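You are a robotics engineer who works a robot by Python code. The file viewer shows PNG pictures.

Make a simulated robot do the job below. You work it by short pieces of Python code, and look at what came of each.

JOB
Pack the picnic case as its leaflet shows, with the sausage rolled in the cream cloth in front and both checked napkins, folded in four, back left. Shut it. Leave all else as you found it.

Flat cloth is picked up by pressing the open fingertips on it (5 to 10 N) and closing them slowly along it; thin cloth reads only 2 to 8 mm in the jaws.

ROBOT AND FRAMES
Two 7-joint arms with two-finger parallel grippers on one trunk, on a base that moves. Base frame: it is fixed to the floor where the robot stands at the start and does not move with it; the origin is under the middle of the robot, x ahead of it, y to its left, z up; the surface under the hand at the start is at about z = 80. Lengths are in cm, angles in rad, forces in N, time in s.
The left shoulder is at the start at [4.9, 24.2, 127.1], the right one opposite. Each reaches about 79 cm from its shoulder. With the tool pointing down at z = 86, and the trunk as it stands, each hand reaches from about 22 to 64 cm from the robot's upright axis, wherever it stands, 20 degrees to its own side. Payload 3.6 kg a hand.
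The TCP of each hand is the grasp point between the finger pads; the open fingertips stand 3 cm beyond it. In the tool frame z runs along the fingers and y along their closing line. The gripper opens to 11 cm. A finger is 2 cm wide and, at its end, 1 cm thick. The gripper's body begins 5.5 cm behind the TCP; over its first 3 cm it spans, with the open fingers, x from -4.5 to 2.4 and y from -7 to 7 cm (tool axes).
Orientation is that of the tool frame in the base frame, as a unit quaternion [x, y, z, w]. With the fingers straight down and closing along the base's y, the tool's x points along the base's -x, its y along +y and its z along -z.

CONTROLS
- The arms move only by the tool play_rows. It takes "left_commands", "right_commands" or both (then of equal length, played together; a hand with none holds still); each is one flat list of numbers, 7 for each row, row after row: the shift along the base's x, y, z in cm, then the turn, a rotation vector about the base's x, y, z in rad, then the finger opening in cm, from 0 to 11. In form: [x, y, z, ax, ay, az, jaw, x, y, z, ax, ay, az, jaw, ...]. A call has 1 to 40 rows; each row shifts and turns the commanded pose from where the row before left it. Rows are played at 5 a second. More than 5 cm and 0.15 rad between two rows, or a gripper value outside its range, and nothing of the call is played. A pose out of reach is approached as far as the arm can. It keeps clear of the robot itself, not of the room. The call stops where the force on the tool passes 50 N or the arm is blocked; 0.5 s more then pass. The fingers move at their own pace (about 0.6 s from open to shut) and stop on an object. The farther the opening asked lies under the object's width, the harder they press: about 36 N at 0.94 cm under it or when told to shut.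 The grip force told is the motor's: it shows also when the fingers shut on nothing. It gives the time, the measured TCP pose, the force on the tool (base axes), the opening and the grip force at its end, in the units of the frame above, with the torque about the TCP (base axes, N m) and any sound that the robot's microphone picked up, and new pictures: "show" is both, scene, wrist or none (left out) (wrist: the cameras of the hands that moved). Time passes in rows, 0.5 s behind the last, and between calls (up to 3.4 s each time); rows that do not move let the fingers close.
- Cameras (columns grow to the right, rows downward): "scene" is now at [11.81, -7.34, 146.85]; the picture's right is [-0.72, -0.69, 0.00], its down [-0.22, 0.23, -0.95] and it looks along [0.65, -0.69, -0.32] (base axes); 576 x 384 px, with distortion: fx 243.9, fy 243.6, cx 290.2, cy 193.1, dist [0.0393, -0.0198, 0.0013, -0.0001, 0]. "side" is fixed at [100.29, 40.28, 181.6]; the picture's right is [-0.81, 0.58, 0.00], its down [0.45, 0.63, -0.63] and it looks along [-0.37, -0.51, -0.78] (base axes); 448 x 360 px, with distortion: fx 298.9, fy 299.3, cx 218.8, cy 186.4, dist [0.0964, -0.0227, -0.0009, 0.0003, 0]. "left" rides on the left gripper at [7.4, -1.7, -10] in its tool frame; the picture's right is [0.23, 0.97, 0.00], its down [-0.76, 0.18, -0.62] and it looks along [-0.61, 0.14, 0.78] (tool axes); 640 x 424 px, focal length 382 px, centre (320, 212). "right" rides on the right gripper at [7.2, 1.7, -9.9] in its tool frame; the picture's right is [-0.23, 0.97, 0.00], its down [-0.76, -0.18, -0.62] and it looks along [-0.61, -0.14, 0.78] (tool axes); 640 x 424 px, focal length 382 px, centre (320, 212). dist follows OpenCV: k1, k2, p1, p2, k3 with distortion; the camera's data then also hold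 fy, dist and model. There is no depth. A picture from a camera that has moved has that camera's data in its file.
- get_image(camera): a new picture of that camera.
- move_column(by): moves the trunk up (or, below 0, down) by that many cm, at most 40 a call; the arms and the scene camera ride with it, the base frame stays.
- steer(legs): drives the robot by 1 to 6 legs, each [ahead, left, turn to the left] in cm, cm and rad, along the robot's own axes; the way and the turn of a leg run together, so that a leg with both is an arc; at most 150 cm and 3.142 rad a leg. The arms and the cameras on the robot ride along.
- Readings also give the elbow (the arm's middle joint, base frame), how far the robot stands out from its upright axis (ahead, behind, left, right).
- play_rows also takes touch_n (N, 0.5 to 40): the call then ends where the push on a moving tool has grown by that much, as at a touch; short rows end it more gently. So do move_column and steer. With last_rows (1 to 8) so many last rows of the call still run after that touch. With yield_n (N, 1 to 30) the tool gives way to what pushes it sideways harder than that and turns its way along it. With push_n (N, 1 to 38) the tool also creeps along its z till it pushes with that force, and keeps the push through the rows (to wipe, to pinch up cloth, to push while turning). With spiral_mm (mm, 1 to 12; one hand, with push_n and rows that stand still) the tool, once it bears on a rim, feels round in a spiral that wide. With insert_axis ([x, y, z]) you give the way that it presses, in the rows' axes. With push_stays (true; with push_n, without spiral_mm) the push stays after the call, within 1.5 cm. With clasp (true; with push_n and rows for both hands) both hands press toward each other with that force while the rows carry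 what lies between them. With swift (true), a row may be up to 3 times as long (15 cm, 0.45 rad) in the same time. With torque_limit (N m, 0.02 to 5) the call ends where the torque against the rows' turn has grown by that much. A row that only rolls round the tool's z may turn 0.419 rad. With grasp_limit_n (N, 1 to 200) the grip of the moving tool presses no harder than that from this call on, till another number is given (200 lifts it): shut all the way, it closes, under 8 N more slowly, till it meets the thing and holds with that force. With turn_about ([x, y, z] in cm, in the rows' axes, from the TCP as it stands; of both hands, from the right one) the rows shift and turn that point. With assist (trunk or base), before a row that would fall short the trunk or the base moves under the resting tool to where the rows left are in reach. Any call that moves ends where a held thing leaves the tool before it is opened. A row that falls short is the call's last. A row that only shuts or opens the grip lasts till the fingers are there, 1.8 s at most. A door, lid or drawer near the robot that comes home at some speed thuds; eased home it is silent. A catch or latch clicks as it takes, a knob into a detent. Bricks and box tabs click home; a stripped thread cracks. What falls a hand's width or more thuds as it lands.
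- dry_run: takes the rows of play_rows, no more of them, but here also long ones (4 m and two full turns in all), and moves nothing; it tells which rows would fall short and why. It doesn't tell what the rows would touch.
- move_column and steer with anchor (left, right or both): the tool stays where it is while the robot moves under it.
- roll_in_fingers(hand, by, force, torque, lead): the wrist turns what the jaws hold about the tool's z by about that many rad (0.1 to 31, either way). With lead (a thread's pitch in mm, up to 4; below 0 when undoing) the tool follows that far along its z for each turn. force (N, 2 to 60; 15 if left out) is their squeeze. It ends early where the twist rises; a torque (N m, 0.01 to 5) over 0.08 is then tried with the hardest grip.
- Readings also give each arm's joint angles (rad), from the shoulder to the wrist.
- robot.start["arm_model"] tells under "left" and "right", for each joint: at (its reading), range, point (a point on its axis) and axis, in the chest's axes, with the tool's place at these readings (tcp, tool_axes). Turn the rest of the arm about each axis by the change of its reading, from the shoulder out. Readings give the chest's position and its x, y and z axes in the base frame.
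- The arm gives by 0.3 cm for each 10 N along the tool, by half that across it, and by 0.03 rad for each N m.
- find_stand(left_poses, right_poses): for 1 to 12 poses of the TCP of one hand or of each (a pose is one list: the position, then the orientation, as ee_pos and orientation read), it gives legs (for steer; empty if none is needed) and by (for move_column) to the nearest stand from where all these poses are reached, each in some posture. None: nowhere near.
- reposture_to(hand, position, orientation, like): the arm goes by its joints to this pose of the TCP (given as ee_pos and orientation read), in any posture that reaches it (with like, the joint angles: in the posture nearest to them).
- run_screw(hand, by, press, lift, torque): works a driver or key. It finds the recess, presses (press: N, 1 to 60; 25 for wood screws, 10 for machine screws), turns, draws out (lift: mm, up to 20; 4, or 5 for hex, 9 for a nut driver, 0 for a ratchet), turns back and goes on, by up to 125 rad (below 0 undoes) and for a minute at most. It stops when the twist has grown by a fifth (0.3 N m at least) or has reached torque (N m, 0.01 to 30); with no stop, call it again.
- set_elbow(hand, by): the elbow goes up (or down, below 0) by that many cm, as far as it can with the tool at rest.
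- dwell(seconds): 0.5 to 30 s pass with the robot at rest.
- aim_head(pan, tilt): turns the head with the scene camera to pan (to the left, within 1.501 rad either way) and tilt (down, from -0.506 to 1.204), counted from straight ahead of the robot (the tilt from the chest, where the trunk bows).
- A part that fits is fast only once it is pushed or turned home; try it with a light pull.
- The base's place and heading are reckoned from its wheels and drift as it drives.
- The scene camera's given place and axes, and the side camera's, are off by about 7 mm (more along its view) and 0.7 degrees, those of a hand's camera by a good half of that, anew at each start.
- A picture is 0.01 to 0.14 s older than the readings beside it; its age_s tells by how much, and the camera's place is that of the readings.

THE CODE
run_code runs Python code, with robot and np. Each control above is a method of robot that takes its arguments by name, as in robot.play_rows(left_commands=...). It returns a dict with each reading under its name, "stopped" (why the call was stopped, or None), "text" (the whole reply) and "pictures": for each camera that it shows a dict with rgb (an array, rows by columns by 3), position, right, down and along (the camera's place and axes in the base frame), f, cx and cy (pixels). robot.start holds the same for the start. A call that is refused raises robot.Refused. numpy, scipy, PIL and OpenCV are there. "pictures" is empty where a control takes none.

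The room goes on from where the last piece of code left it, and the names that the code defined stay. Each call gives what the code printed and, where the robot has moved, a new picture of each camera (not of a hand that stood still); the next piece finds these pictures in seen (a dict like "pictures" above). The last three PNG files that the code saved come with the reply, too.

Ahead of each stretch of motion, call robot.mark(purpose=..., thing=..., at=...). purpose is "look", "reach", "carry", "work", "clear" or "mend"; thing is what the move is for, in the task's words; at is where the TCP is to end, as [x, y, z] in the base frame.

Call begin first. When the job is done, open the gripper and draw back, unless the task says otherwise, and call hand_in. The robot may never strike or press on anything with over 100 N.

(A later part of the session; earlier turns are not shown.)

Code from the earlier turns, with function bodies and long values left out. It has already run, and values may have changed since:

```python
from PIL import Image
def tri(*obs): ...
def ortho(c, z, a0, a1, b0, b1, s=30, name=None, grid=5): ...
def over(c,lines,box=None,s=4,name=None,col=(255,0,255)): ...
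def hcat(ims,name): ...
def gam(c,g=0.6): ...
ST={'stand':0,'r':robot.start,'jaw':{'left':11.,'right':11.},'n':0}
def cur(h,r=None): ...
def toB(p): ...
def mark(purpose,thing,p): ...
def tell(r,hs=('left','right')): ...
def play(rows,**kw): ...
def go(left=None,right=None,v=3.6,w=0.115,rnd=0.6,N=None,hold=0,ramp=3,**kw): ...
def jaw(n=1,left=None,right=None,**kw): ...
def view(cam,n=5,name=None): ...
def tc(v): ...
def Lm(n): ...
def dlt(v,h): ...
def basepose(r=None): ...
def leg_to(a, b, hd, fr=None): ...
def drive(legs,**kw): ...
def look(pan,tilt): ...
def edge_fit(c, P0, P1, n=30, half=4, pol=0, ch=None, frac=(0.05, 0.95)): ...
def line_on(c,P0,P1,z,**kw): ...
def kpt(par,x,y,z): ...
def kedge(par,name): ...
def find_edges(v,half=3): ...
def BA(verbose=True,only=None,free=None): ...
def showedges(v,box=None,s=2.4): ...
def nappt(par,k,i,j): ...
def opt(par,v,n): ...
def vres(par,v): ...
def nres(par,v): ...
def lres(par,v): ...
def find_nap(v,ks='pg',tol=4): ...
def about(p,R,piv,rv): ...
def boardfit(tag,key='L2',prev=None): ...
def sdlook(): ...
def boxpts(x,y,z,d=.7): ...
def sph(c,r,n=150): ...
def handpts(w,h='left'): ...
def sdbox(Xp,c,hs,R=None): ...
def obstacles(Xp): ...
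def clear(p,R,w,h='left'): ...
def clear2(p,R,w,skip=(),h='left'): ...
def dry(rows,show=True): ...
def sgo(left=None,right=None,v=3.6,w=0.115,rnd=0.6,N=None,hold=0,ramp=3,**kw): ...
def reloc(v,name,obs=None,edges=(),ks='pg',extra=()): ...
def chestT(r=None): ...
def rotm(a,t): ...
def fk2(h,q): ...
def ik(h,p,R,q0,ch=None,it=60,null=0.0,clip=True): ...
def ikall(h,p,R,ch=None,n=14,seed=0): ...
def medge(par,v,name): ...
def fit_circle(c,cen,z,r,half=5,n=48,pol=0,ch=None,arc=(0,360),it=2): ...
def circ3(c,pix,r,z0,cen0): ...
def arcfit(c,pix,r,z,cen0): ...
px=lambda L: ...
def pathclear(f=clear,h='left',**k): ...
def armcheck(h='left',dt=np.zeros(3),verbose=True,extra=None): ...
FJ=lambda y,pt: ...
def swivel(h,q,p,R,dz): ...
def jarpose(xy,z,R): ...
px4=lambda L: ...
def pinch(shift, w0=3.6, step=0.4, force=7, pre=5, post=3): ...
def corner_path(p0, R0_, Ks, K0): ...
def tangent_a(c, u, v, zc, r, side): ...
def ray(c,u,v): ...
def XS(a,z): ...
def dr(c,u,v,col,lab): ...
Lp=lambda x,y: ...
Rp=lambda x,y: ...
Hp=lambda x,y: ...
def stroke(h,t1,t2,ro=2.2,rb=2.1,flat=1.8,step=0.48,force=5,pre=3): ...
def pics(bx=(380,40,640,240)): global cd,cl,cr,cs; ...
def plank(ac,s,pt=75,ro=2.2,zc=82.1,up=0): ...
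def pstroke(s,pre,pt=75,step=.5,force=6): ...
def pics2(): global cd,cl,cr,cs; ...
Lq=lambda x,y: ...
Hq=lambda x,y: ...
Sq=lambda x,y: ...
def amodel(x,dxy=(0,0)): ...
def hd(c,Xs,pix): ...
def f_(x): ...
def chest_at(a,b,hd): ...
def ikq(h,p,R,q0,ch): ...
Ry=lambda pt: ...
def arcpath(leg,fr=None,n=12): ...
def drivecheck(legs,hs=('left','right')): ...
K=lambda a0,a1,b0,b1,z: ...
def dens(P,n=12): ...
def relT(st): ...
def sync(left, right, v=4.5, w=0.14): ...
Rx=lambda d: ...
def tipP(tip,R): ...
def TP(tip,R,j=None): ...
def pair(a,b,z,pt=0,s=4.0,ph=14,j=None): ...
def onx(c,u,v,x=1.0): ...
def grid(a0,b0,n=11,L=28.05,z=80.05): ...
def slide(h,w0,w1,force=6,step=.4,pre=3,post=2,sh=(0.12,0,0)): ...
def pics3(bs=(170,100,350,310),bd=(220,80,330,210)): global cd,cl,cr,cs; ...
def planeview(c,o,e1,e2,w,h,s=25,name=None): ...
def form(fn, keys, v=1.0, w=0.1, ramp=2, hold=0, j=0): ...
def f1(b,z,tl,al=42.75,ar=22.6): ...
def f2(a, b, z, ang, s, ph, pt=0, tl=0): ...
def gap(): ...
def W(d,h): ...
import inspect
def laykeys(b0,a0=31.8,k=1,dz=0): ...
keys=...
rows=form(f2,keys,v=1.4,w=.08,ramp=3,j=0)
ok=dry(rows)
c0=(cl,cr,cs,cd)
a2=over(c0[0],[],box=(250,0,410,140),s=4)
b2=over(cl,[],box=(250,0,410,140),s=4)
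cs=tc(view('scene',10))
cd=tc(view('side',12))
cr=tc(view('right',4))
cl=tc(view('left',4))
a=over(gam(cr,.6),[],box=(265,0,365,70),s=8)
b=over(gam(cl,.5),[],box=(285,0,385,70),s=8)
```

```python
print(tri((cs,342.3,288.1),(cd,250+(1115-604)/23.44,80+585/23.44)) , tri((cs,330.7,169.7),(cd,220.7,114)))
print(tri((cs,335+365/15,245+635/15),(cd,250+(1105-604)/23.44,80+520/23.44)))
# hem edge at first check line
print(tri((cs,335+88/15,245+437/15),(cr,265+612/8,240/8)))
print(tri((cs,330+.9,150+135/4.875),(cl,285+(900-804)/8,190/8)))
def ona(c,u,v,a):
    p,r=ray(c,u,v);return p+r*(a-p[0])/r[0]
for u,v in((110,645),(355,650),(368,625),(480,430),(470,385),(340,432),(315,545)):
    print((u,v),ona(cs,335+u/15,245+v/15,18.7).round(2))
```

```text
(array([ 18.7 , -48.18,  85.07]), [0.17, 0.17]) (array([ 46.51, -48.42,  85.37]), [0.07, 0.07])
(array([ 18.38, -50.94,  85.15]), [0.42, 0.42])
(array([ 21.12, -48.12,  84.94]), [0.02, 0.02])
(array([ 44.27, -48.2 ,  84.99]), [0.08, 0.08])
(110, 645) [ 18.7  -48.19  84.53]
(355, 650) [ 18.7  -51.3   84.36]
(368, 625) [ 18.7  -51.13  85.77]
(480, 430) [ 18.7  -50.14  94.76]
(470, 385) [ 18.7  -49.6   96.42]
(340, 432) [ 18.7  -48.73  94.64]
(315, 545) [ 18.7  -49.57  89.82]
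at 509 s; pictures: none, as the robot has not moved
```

```python
U2=[(0,93.6,0),(1.0,91.2,0),(3.4,89.5,1),(6.4,87.4,4),(9.4,85,8),(12.4,82.6,12),(14.6,81.35,12)]
def laykeys2(b0,a0=33.5,ph=-5,k=1):
    return [(32.65,-49.7,94.8,0,9.6,0,0,0),((a0+32.65)/2+.2,(b0-49.7)/2+1,94.8,0,9.6,ph*.8,0,0)]+[(a0,b0-u,z,0,9.6,ph,0,t*k) for u,z,t in U2]
for b0,a0,ph,k in((-35,33.5,-5,1),(-36,33.5,-3,1),(-34,33.5,-5,1),(-35,33,-6,1),(-35,33.5,-5,.5)):
    rows=form(f2,laykeys2(b0,a0,ph,k),v=1.2,w=.08,ramp=2,j=0)
    print(b0,a0,ph,k,len(rows['left']),dry(rows),pathclear(h='left'),pathclear(h='right',a=('right',)),gap().min())
```

```text
dry(32): left hand would fall short: row 31, 32 (row 31: joint 2 at its end (1 is at the shoulder); short by 1.2 cm and 0.0 rad; the last pose is in reach with the trunk moved by -10.0 cm; with assist the robot looks for a place from which the rows are in reach)
-35 33.5 -5 1 32 False (0.9, 'fin', 'table') (1.5, 'fin', 'table') 4.9
dry(31): left hand would fall short: row 28, 29, 30, 31 (row 28: joint 2 at its end (1 is at the shoulder); short by 0.7 cm and 0.0 rad; the last pose is in reach with the trunk moved by -15.0 cm; with assist the robot looks for a place from which the rows are in reach)
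-36 33.5 -3 1 31 False (1.0, 'fin', 'table') (1.5, 'fin', 'table') 6.4
dry(32): left hand would fall short: row 31 (row 31: joint 2 at its end (1 is at the shoulder); short by 0.4 cm and 0.0 rad; the last pose is in reach with the trunk moved by -10.0 cm; with assist the robot looks for a place from which the rows are in reach)
-34 33.5 -5 1 32 False (0.9, 'fin', 'table') (1.5, 'fin', 'table') 4.9
dry(31): left hand would fall short: row 30 (row 30: joint 2 at its end (1 is at the shoulder); short by 0.8 cm and 0.0 rad; the last pose is in reach with the trunk moved by -10.0 cm; with assist the robot looks for a place from which the rows are in reach)
-35 33 -6 1 31 False (0.9, 'fin', 'table') (1.4, 'fin', 'table') 4.1
dry(31): every row is in reach
-35 33.5 -5 0.5 31 True (1.0, 'fin', 'table') (1.6, 'fin', 'table') 4.9
at 509 s; pictures: scene, side
```

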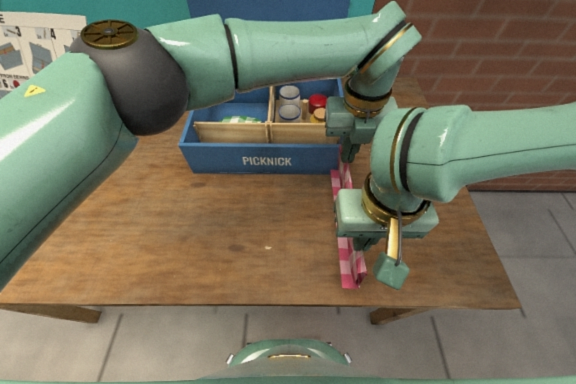

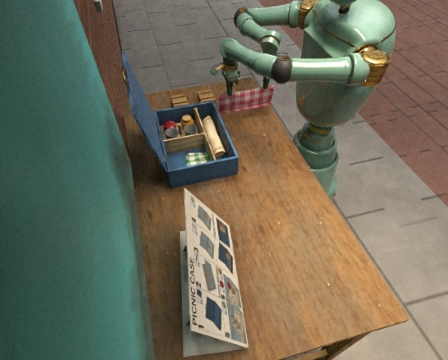

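```python
for b0,a0,ph,k in((-32.5,33.4,-3,1),(-32.5,33.4,-4,1),(-33.5,33.4,-4,.8),(-33,33.5,-5,1)):
    rows=form(f2,laykeys2(b0,a0,ph,k),v=1.2,w=.08,ramp=2,j=0)
    ok=dry(rows);print(b0,a0,ph,k,len(rows['left']),ok,pathclear(h='left'),gap().min())
    if ok: break
if ok:
    mark('mend','pink checked napkin',ST['path']['left'][0][-1])
    r=play(rows)
    pics3((230,100,420,330),(200,60,330,190))
    L=ortho(cl,80.2,37,50,-50,-30,s=38,grid=2);Rr=ortho(cr,80.6,17,30,-50,-30,s=38,grid=2)
    hcat([L,Rr],'b.png')
```

```text
dry(34): every row is in reach
-32.5 33.4 -3 1 34 True (1.0, 'fin', 'table') 6.4
left p [ 42.83 -47.69  84.07] z [ 0.05  0.21 -0.98] yaw -179.99 w 0.18 gf 35.7 F [0.11 0.26 0.2 ] M [-0.07  0.04  0.  ] q [ 1.44 -0.41 -1.9   0.63 -2.2   1.69  0.59] elb [ 26.14 -29.14 111.81]
right p [ 23.88 -47.69  84.59] z [-0.05  0.2  -0.98] yaw 0.11 w 0.18 gf 36.1 F [-0.02 -0.22  0.3 ] M [-0.03 -0.01  0.  ] q [ 1.03  0.7  -1.47  2.23  1.53 -1.69  2.  ] elb [ 20.35 -80.12 103.91]
t 515.8 chest [-15.46, -34.94, 120.13] stopped: None ["left joints allow a turn about the tool's z of: [3.491, -2.443]", "right joints allow a turn about the tool's z of: [0.873, -4.887]"]
at 516 s; pictures: scene, right, left, side, s.png, b.png
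```

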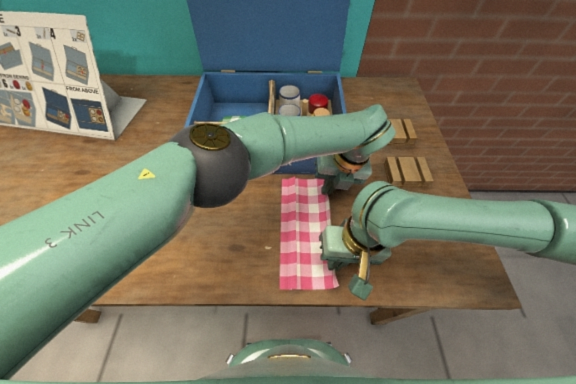

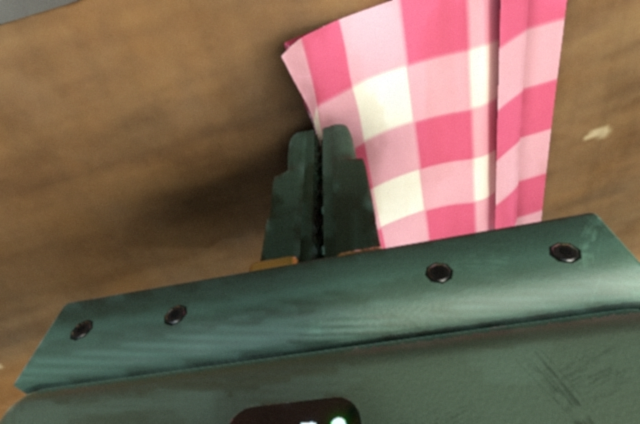

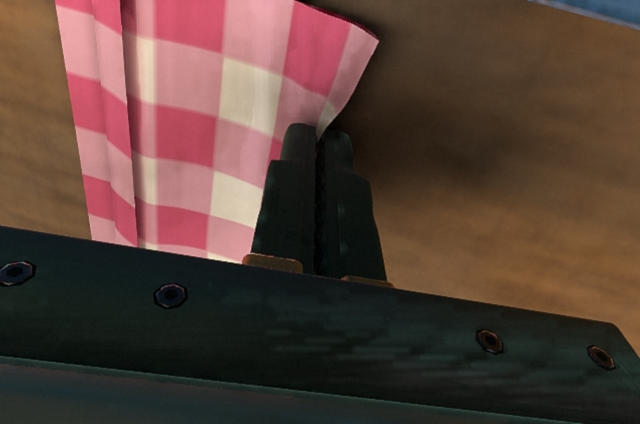

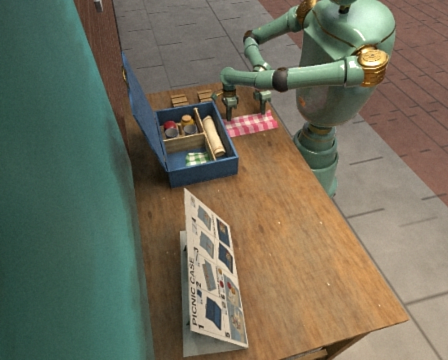

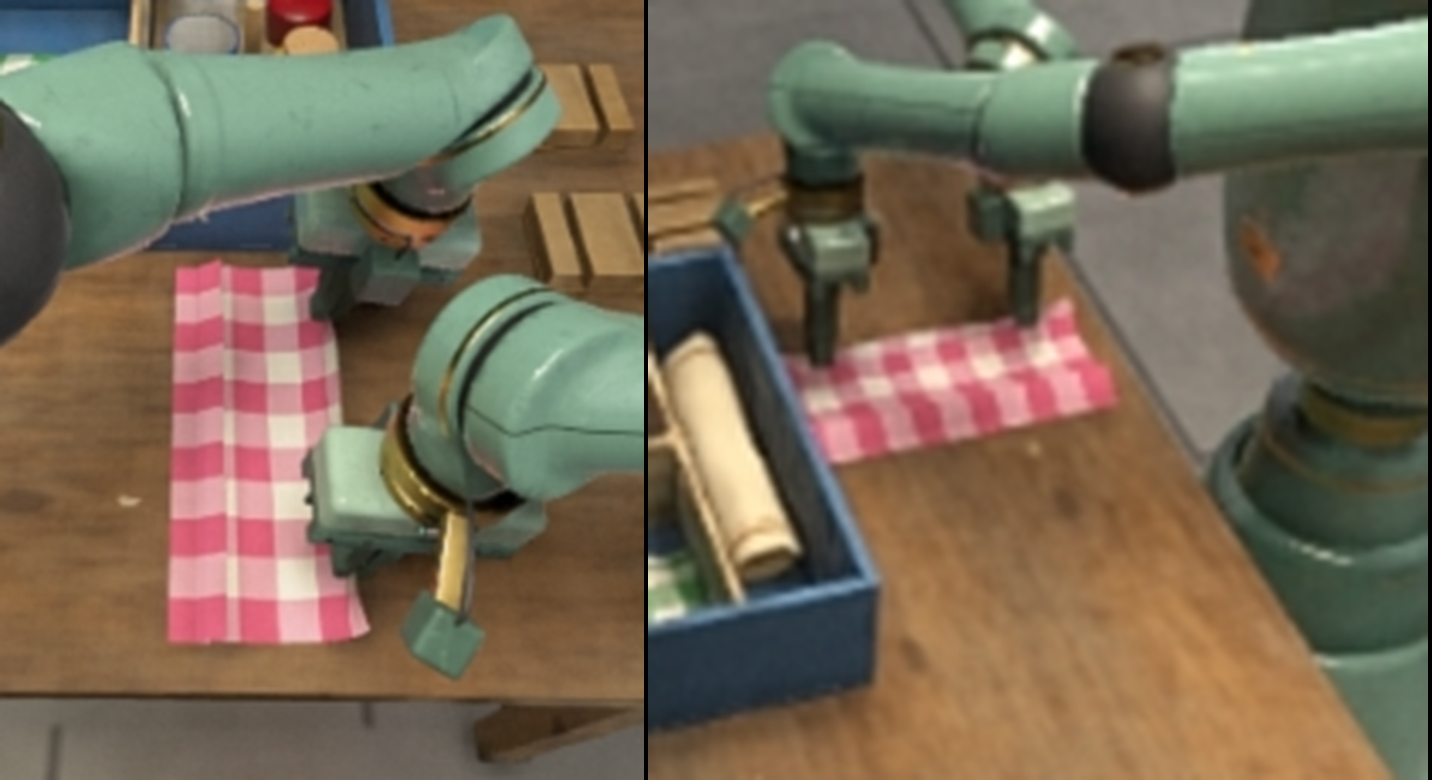

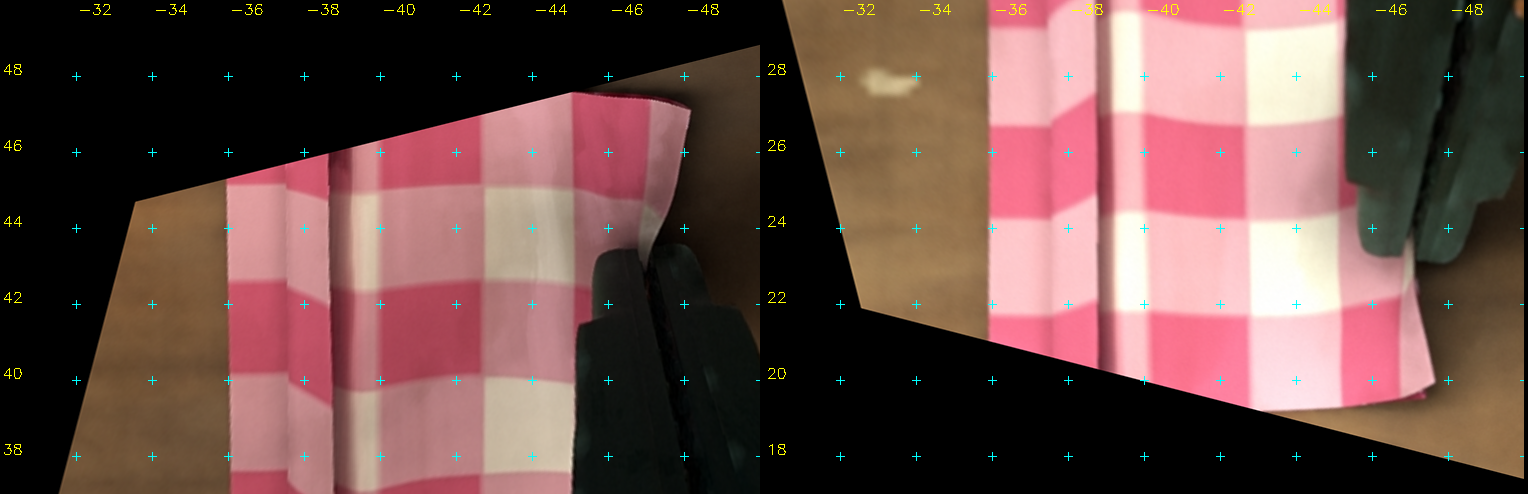

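```python
print(cl['position'].round(2),cr['position'].round(2))
def lift(c,z,a_app,b_app,a_true):
    p=c['position'];X=np.array([a_app,b_app,z]);return (p+(X-p)*(a_true-p[0])/(a_app-p[0])).round(2)
L=ortho(cl,80.0,35,47,-44,-34,s=70,grid=1);Rr=ortho(cr,80.45,20,32,-44,-34,s=70,grid=1)
hcat([L,Rr],'b.png')
cs=tc(view('scene',8))
a=over(cs,[],box=(274,170,324,200),s=16);b=over(cs,[],box=(274,268,324,298),s=16)
hcat([a,b],'a.png')
```

```text
[ 49.33 -48.44  94.47] [ 16.74 -48.3   96.08]
at 516 s; pictures: b.png, a.png
```

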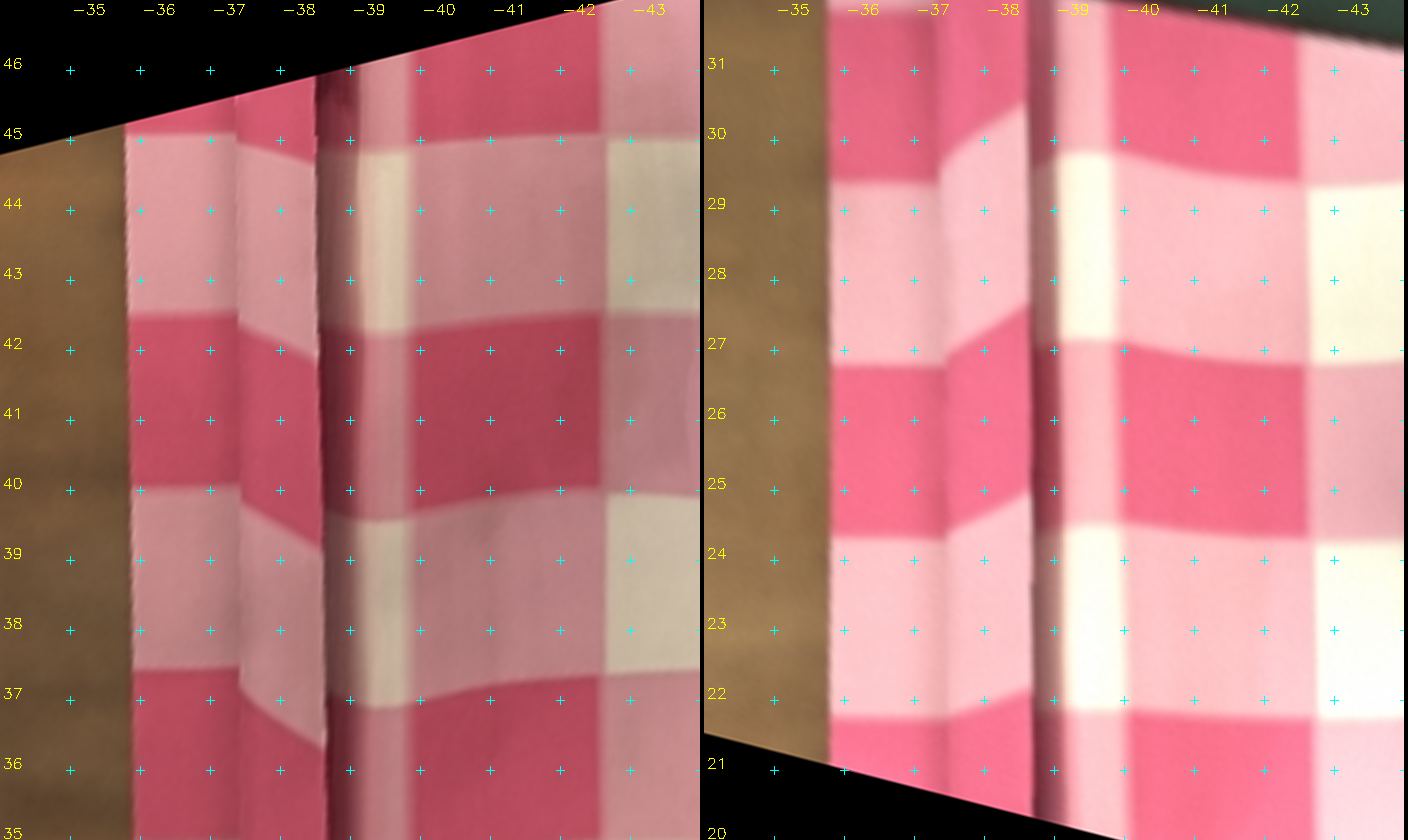

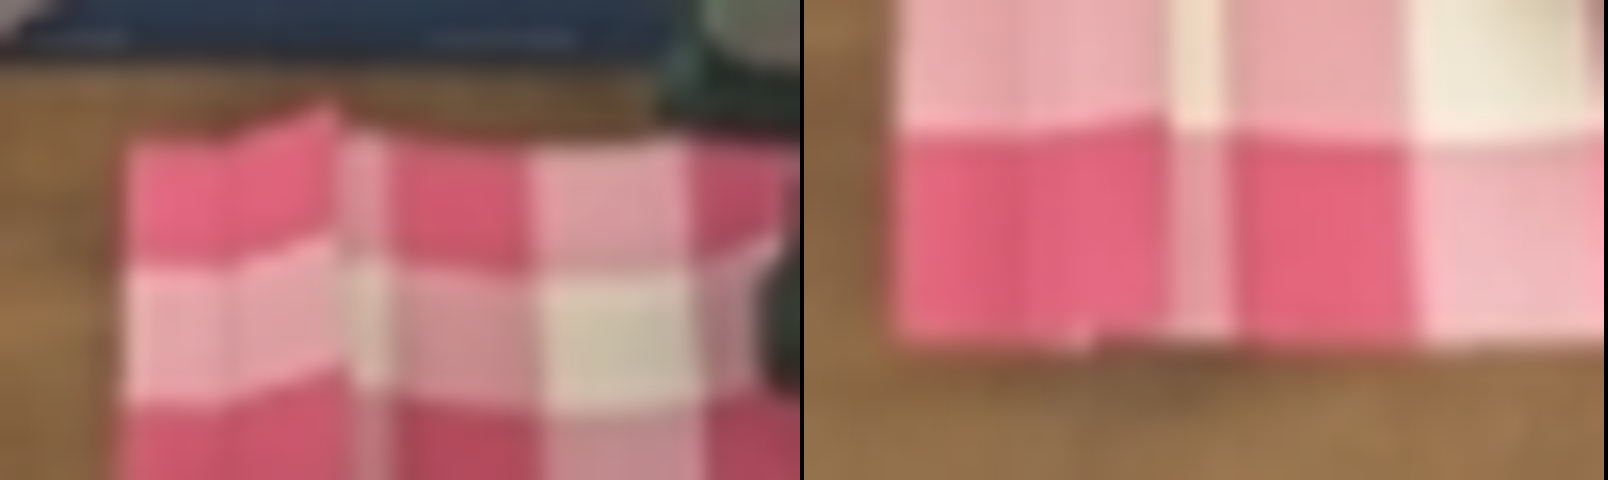

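```python
def fe(a,b,z,w,tl,ph=-1,s=8.6):
    # place of the inner tip edge of the right-hand (-b) fingers
    t=np.radians(tl);return f2(a,b+w/2*np.cos(t),z+w/2*np.sin(t),0,s,ph,0,tl)
mark('clear','pink checked napkin',cur('left')[0]+[0,0,3])
jaw(2,left=2.2,right=2.2)
keys=[(33.4,-48.2,81.1,2.2,12,-3,9.6),(33.4,-48.5,83.6,2.8,11,-3,9.6),(33.4,-45.5,84.2,4.6,10,-2,9.2),(33.4,-41.6,83.3,6,8,-1,8.7),(33.4,-41,82.3,6,8,-1,8.6)]
rows=form(fe,keys,v=1.3,w=.08,ramp=2,j=lambda a,b,z,w,*k:w)
ok=dry(rows);print(pathclear(h='left'),gap().min())
if ok:
    mark('mend','hem of the pink napkin',ST['path']['left'][0][-1])
    r=play(rows)
    pics3((230,100,420,330),(200,60,330,190))
    L=ortho(cl,80.0,37,49,-50,-33,s=45,grid=1);Rr=ortho(cr,80.45,18,30,-50,-33,s=45,grid=1)
    hcat([L,Rr],'b.png');print(cl['position'].round(2),cr['position'].round(2))
```

```text
left p [ 42.8  -47.74  84.05] z [ 0.05  0.21 -0.98] yaw -179.99 w 2.16 gf 0.0 F [ 0.22 -0.02  0.4 ] M [-0.01  0.05  0.  ] q [ 1.44 -0.42 -1.9   0.62 -2.2   1.69  0.59] elb [ 26.14 -29.14 111.81]
right p [ 23.94 -47.69  84.55] z [-0.05  0.2  -0.98] yaw 0.11 w 2.16 gf 0.1 F [-0.08 -0.35  0.4 ] M [ 0.02 -0.    0.  ] q [ 1.02  0.7  -1.47  2.22  1.53 -1.69  2.  ] elb [ 20.35 -80.12 103.91]
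t 516.5 chest [-15.47, -34.95, 120.13] stopped: None ['left_mean force: [0.2, 0.06, 0.23]', 'right_mean force: [-0.19, -0.23, 0.4]', "left joints allow a turn about the tool's z of: [3.491, -2.443]", "right joints allow a turn about the tool's z of: [0.873, -4.887]"]
dry(12): every row is in reach
(0.7, 'fin', 'table') 6.0
left p [ 41.91 -38.4   85.58] z [ 0.02  0.14 -0.99] yaw -179.89 w 6.08 gf 0.1 F [ 0.02 -0.32  0.2 ] M [ 0.04  0.01 -0.01] q [ 1.52  0.04 -1.82  1.26 -2.25  1.67  0.77] elb [ 30.38 -15.8  113.31]
right p [ 24.82 -38.5   86.12] z [-0.01  0.14 -0.99] yaw 0.21 w 6.08 gf 0.1 F [-0.15 -0.17  0.3 ] M [ 0.02 -0.02 -0.01] q [ 1.15  0.34 -1.55  2.05  1.6  -1.84  2.26] elb [ 25.84 -70.02 103.9 ]
t 519.5 chest [-15.47, -34.92, 120.17] stopped: None ["left joints allow a turn about the tool's z of: [3.84, -2.443]", "right joints allow a turn about the tool's z of: [0.698, -5.236]"]
[ 48.75 -38.3   95.8 ] [ 17.26 -38.29  97.33]
at 520 s; pictures: scene, right, left, side, s.png, b.png
```

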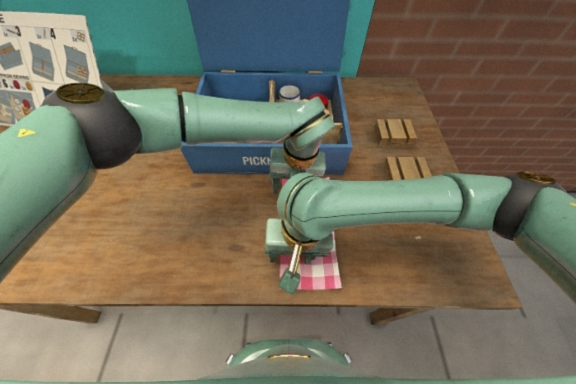

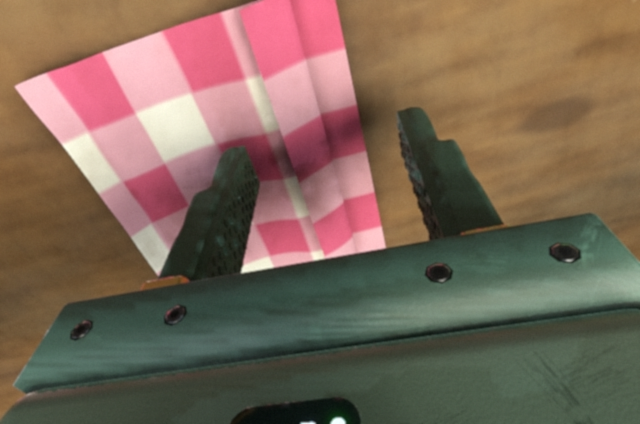

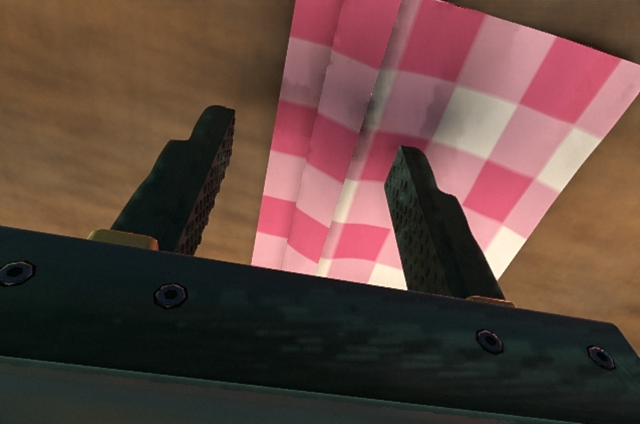

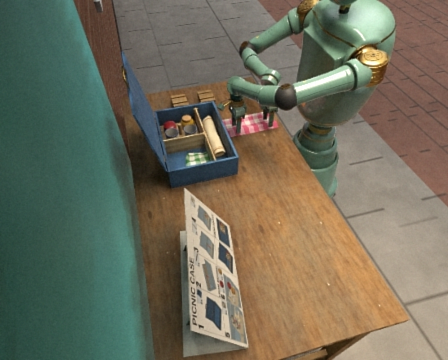

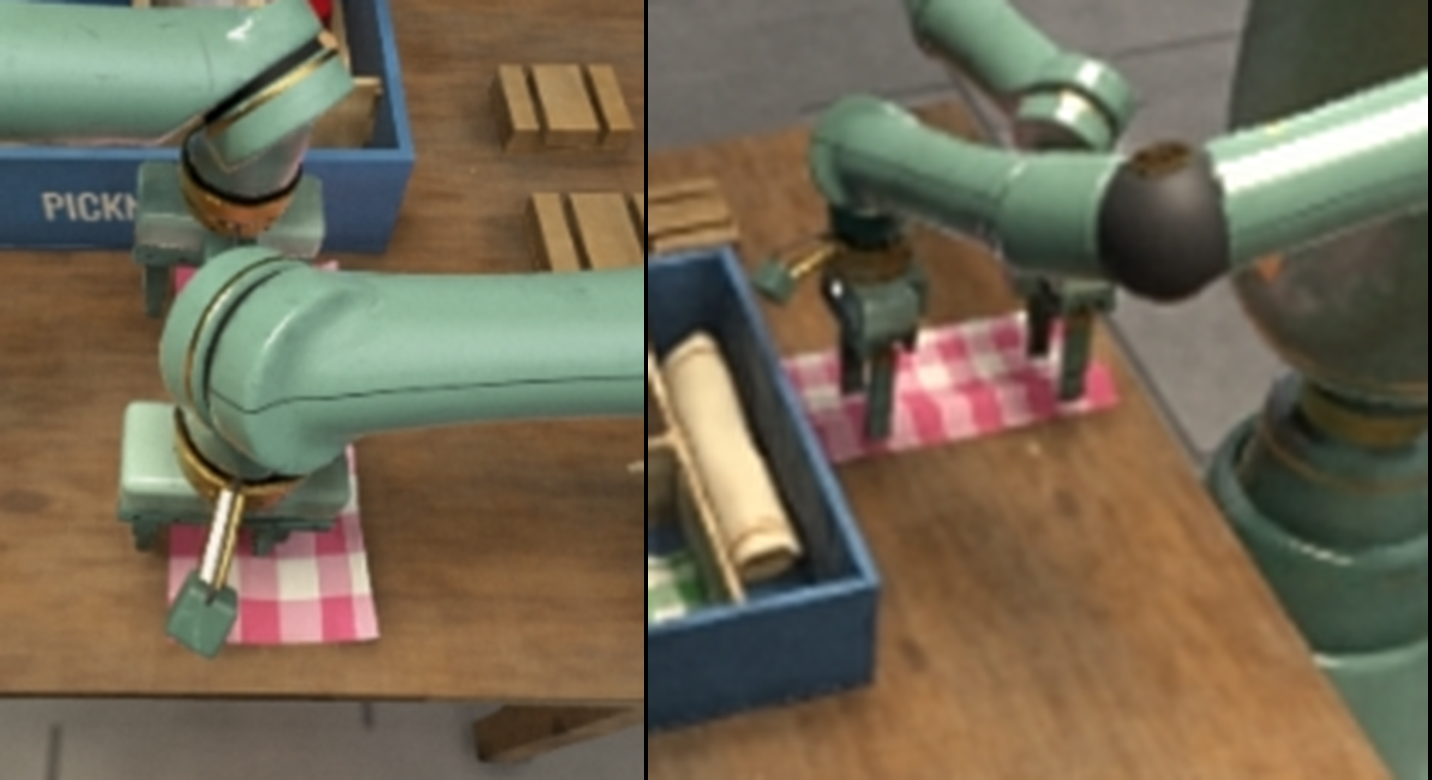

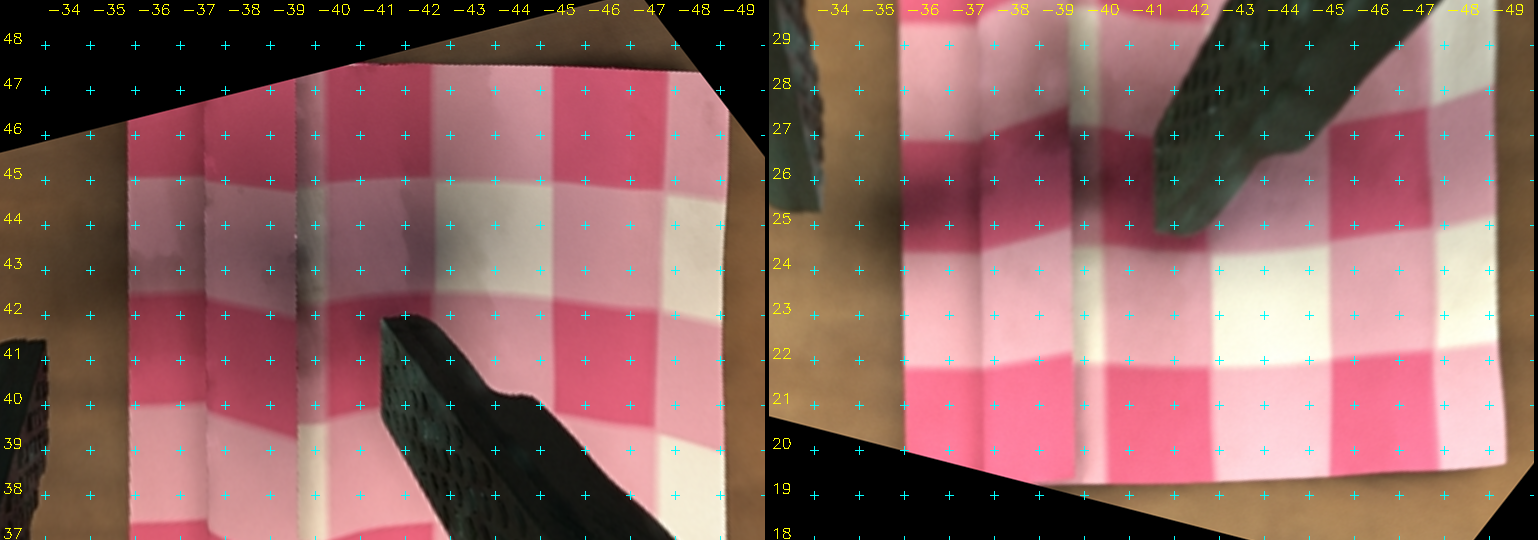

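```python
E=[(-41,82.3),(-40.45,81.2),(-40.2,80.45),(-39.6,80.5),(-39.1,81.05),(-38.3,81.55),(-37.4,81.65),(-36.6,81.5),(-35.95,80.95),(-35.65,80.35)]
rows=form(fe,[(33.4,b,z,6,8) for b,z in E],v=.42,w=.08,ramp=1,j=6)
ok=dry(rows);print(len(rows['left']),pathclear(h='left'))
if ok:
    r=play(rows)
    pics3((230,100,420,330),(200,60,330,190))
    L=ortho(cl,80.0,37,49,-48,-31,s=45,grid=1);Rr=ortho(cr,80.45,18,30,-48,-31,s=45,grid=1)
    hcat([L,Rr],'b.png');print(cl['position'].round(2),cr['position'].round(2))
```

```text
dry(19): every row is in reach
19 (0.1, 'fin', 'table')
left p [ 42.04 -33.13  83.56] z [ 0.01  0.14 -0.99] yaw 179.94 w 6.08 gf 0.0 F [ 0.07 -0.19  0.1 ] M [0.02 0.02 0.  ] q [ 1.49  0.18 -1.84  1.36 -2.26  1.62  0.77] elb [ 30.1  -11.25 112.6 ]
right p [ 24.89 -33.12  84.2 ] z [-0.02  0.14 -0.99] yaw -0.43 w 6.08 gf 0.1 F [ 0.02 -0.32  0.4 ] M [ 0.04 -0.01  0.  ] q [ 1.11  0.17 -1.56  1.86  1.56 -1.83  2.26] elb [ 25.78 -64.68 102.39]
t 523.6 chest [-15.47, -34.93, 120.18] stopped: None ["left joints allow a turn about the tool's z of: [3.84, -2.443]", "right joints allow a turn about the tool's z of: [0.698, -5.236]"]
[ 48.97 -33.06  93.72] [ 17.46 -32.84  95.48]
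at 524 s; pictures: scene, right, left, side, s.png, b.png
```

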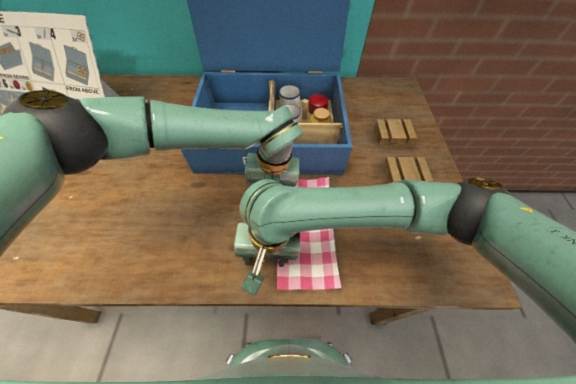

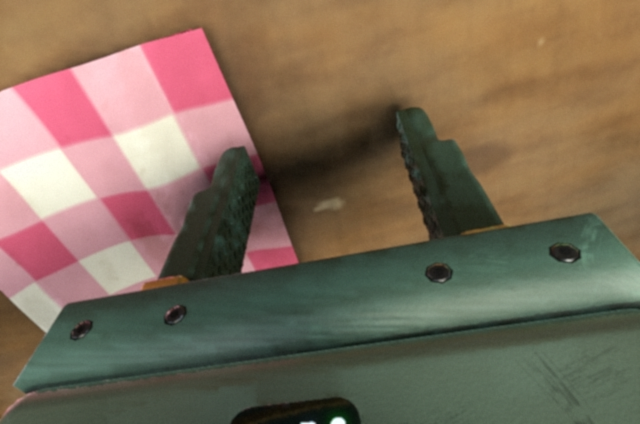

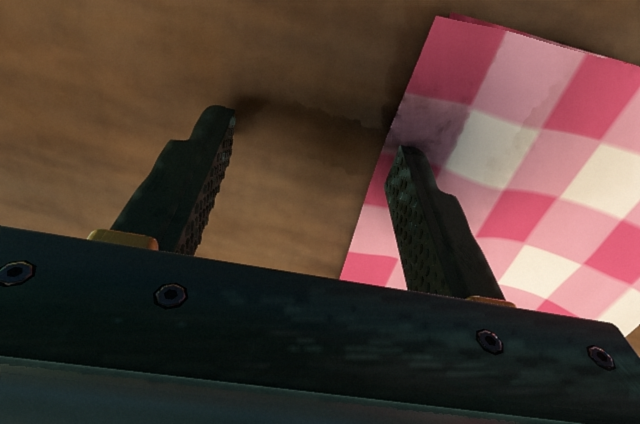

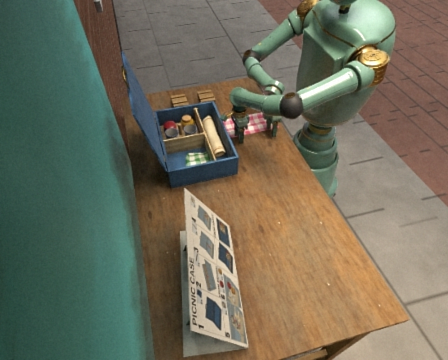

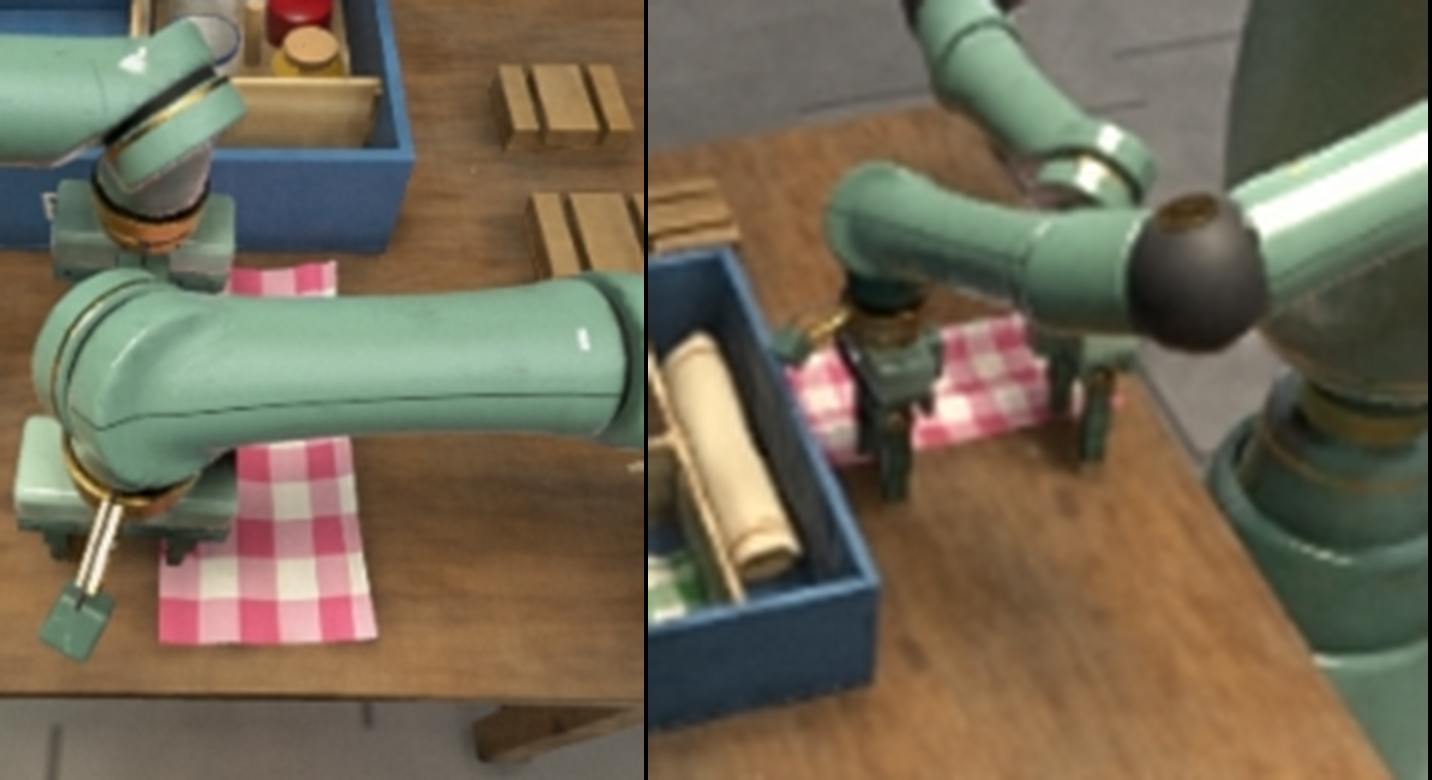

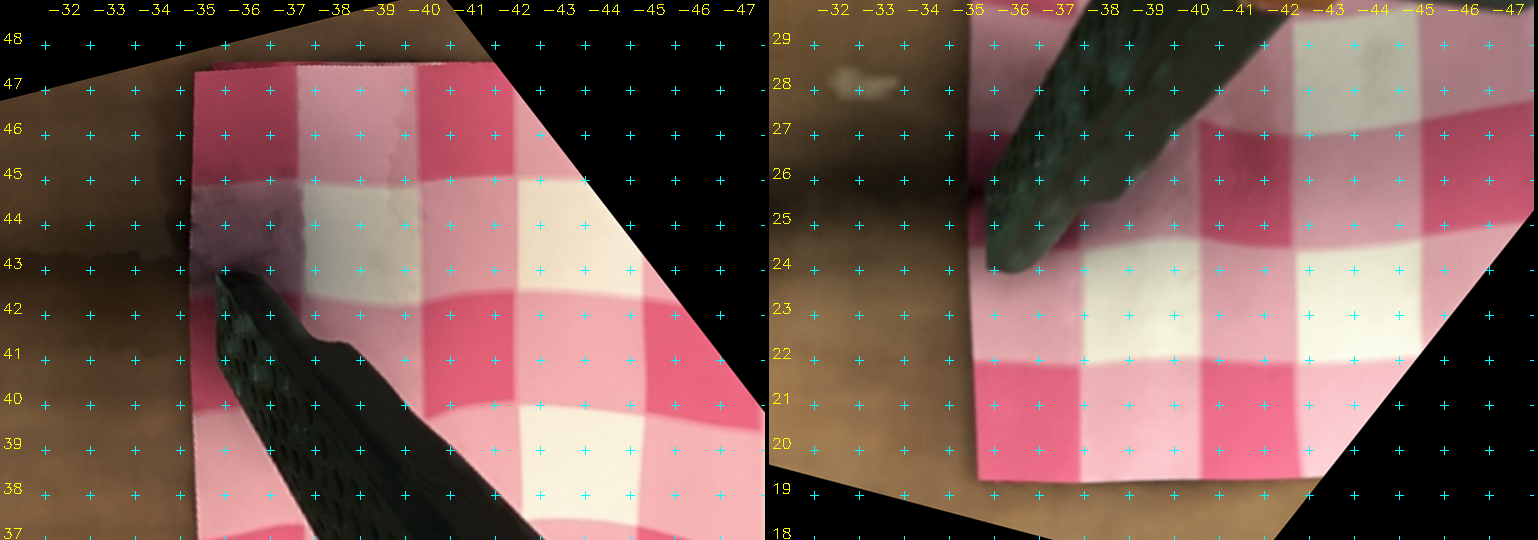

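```python
p=(cur('left')[0]+cur('right')[0])/2
k0=(33.4,-35.65+3*np.cos(np.radians(8)),80.35+.42,0,8.6,-1,0,8)
keys=[k0,(33.4,-33,83.2,2,8.4,-1,0,7),(33.4,-36.5,85.3,30,7,1,0,3),(33.4,-40.8,85,72,5.2,3.5,0,0),(33.4,-41.9,83.8,88,4.55,4,0,0),(33.4,-41.9,82.7,90,4.5,4,0,0)]
rows=form(f2,keys,v=2.2,w=.125,ramp=3,j=lambda a,b,z,ang,*k:6-(6-4.0)*min(1,max(0,ang/70)))
ok=dry(rows);print(len(rows['left']),pathclear(h='left'),pathclear(h='right',a=('right',)),gap())
if ok:
    mark('reach','pink checked napkin',ST['path']['left'][0][-1])
    r=play(rows)
    pics3((230,100,420,330),(200,60,330,190))
    L=ortho(cl,80.1,25,42,-44,-32,s=50,grid=1);Rr=ortho(cr,80.6,25,42,-52,-40,s=50,grid=1)
    hcat([L,Rr],'b.png');print(cl['position'].round(2),cr['position'].round(2))
```

```text
dry(17): every row is in reach
17 (0.1, 'fin', 'table') (0.7, 'fin', 'table') [6.1 6.  5.8 5.4 5.1 4.8 4.5 4.2 4.  3.8 3.5 3.3 2.9 2.5 1.9 1.5 1.3 1.3]
left p [ 33.33 -37.2   85.54] z [-0.   -0.07 -1.  ] yaw -90.01 w 3.96 gf 0.1 F [ 0.07 -0.19  0.6 ] M [0.04 0.03 0.  ] q [ 1.23  0.3  -1.52  1.76 -2.59  1.81  2.45] elb [ 27.22  -7.67 106.1 ]
right p [ 33.41 -46.6   86.01] z [-0.01  0.07 -1.  ] yaw 90.16 w 3.96 gf 0.1 F [-0.15 -0.17  0.3 ] M [ 0.01 -0.02  0.01] q [ 1.09  0.52 -1.34  1.91  1.69 -1.92  0.37] elb [ 23.83 -75.33 104.19]
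t 527.4 chest [-15.49, -34.93, 120.22] stopped: None ["left joints allow a turn about the tool's z of: [5.934, -0.698]", "right joints allow a turn about the tool's z of: [2.618, -3.316]"]
[ 31.81 -29.49  95.04] [ 31.79 -55.11  96.4 ]
at 527 s; pictures: scene, right, left, side, s.png, b.png
```

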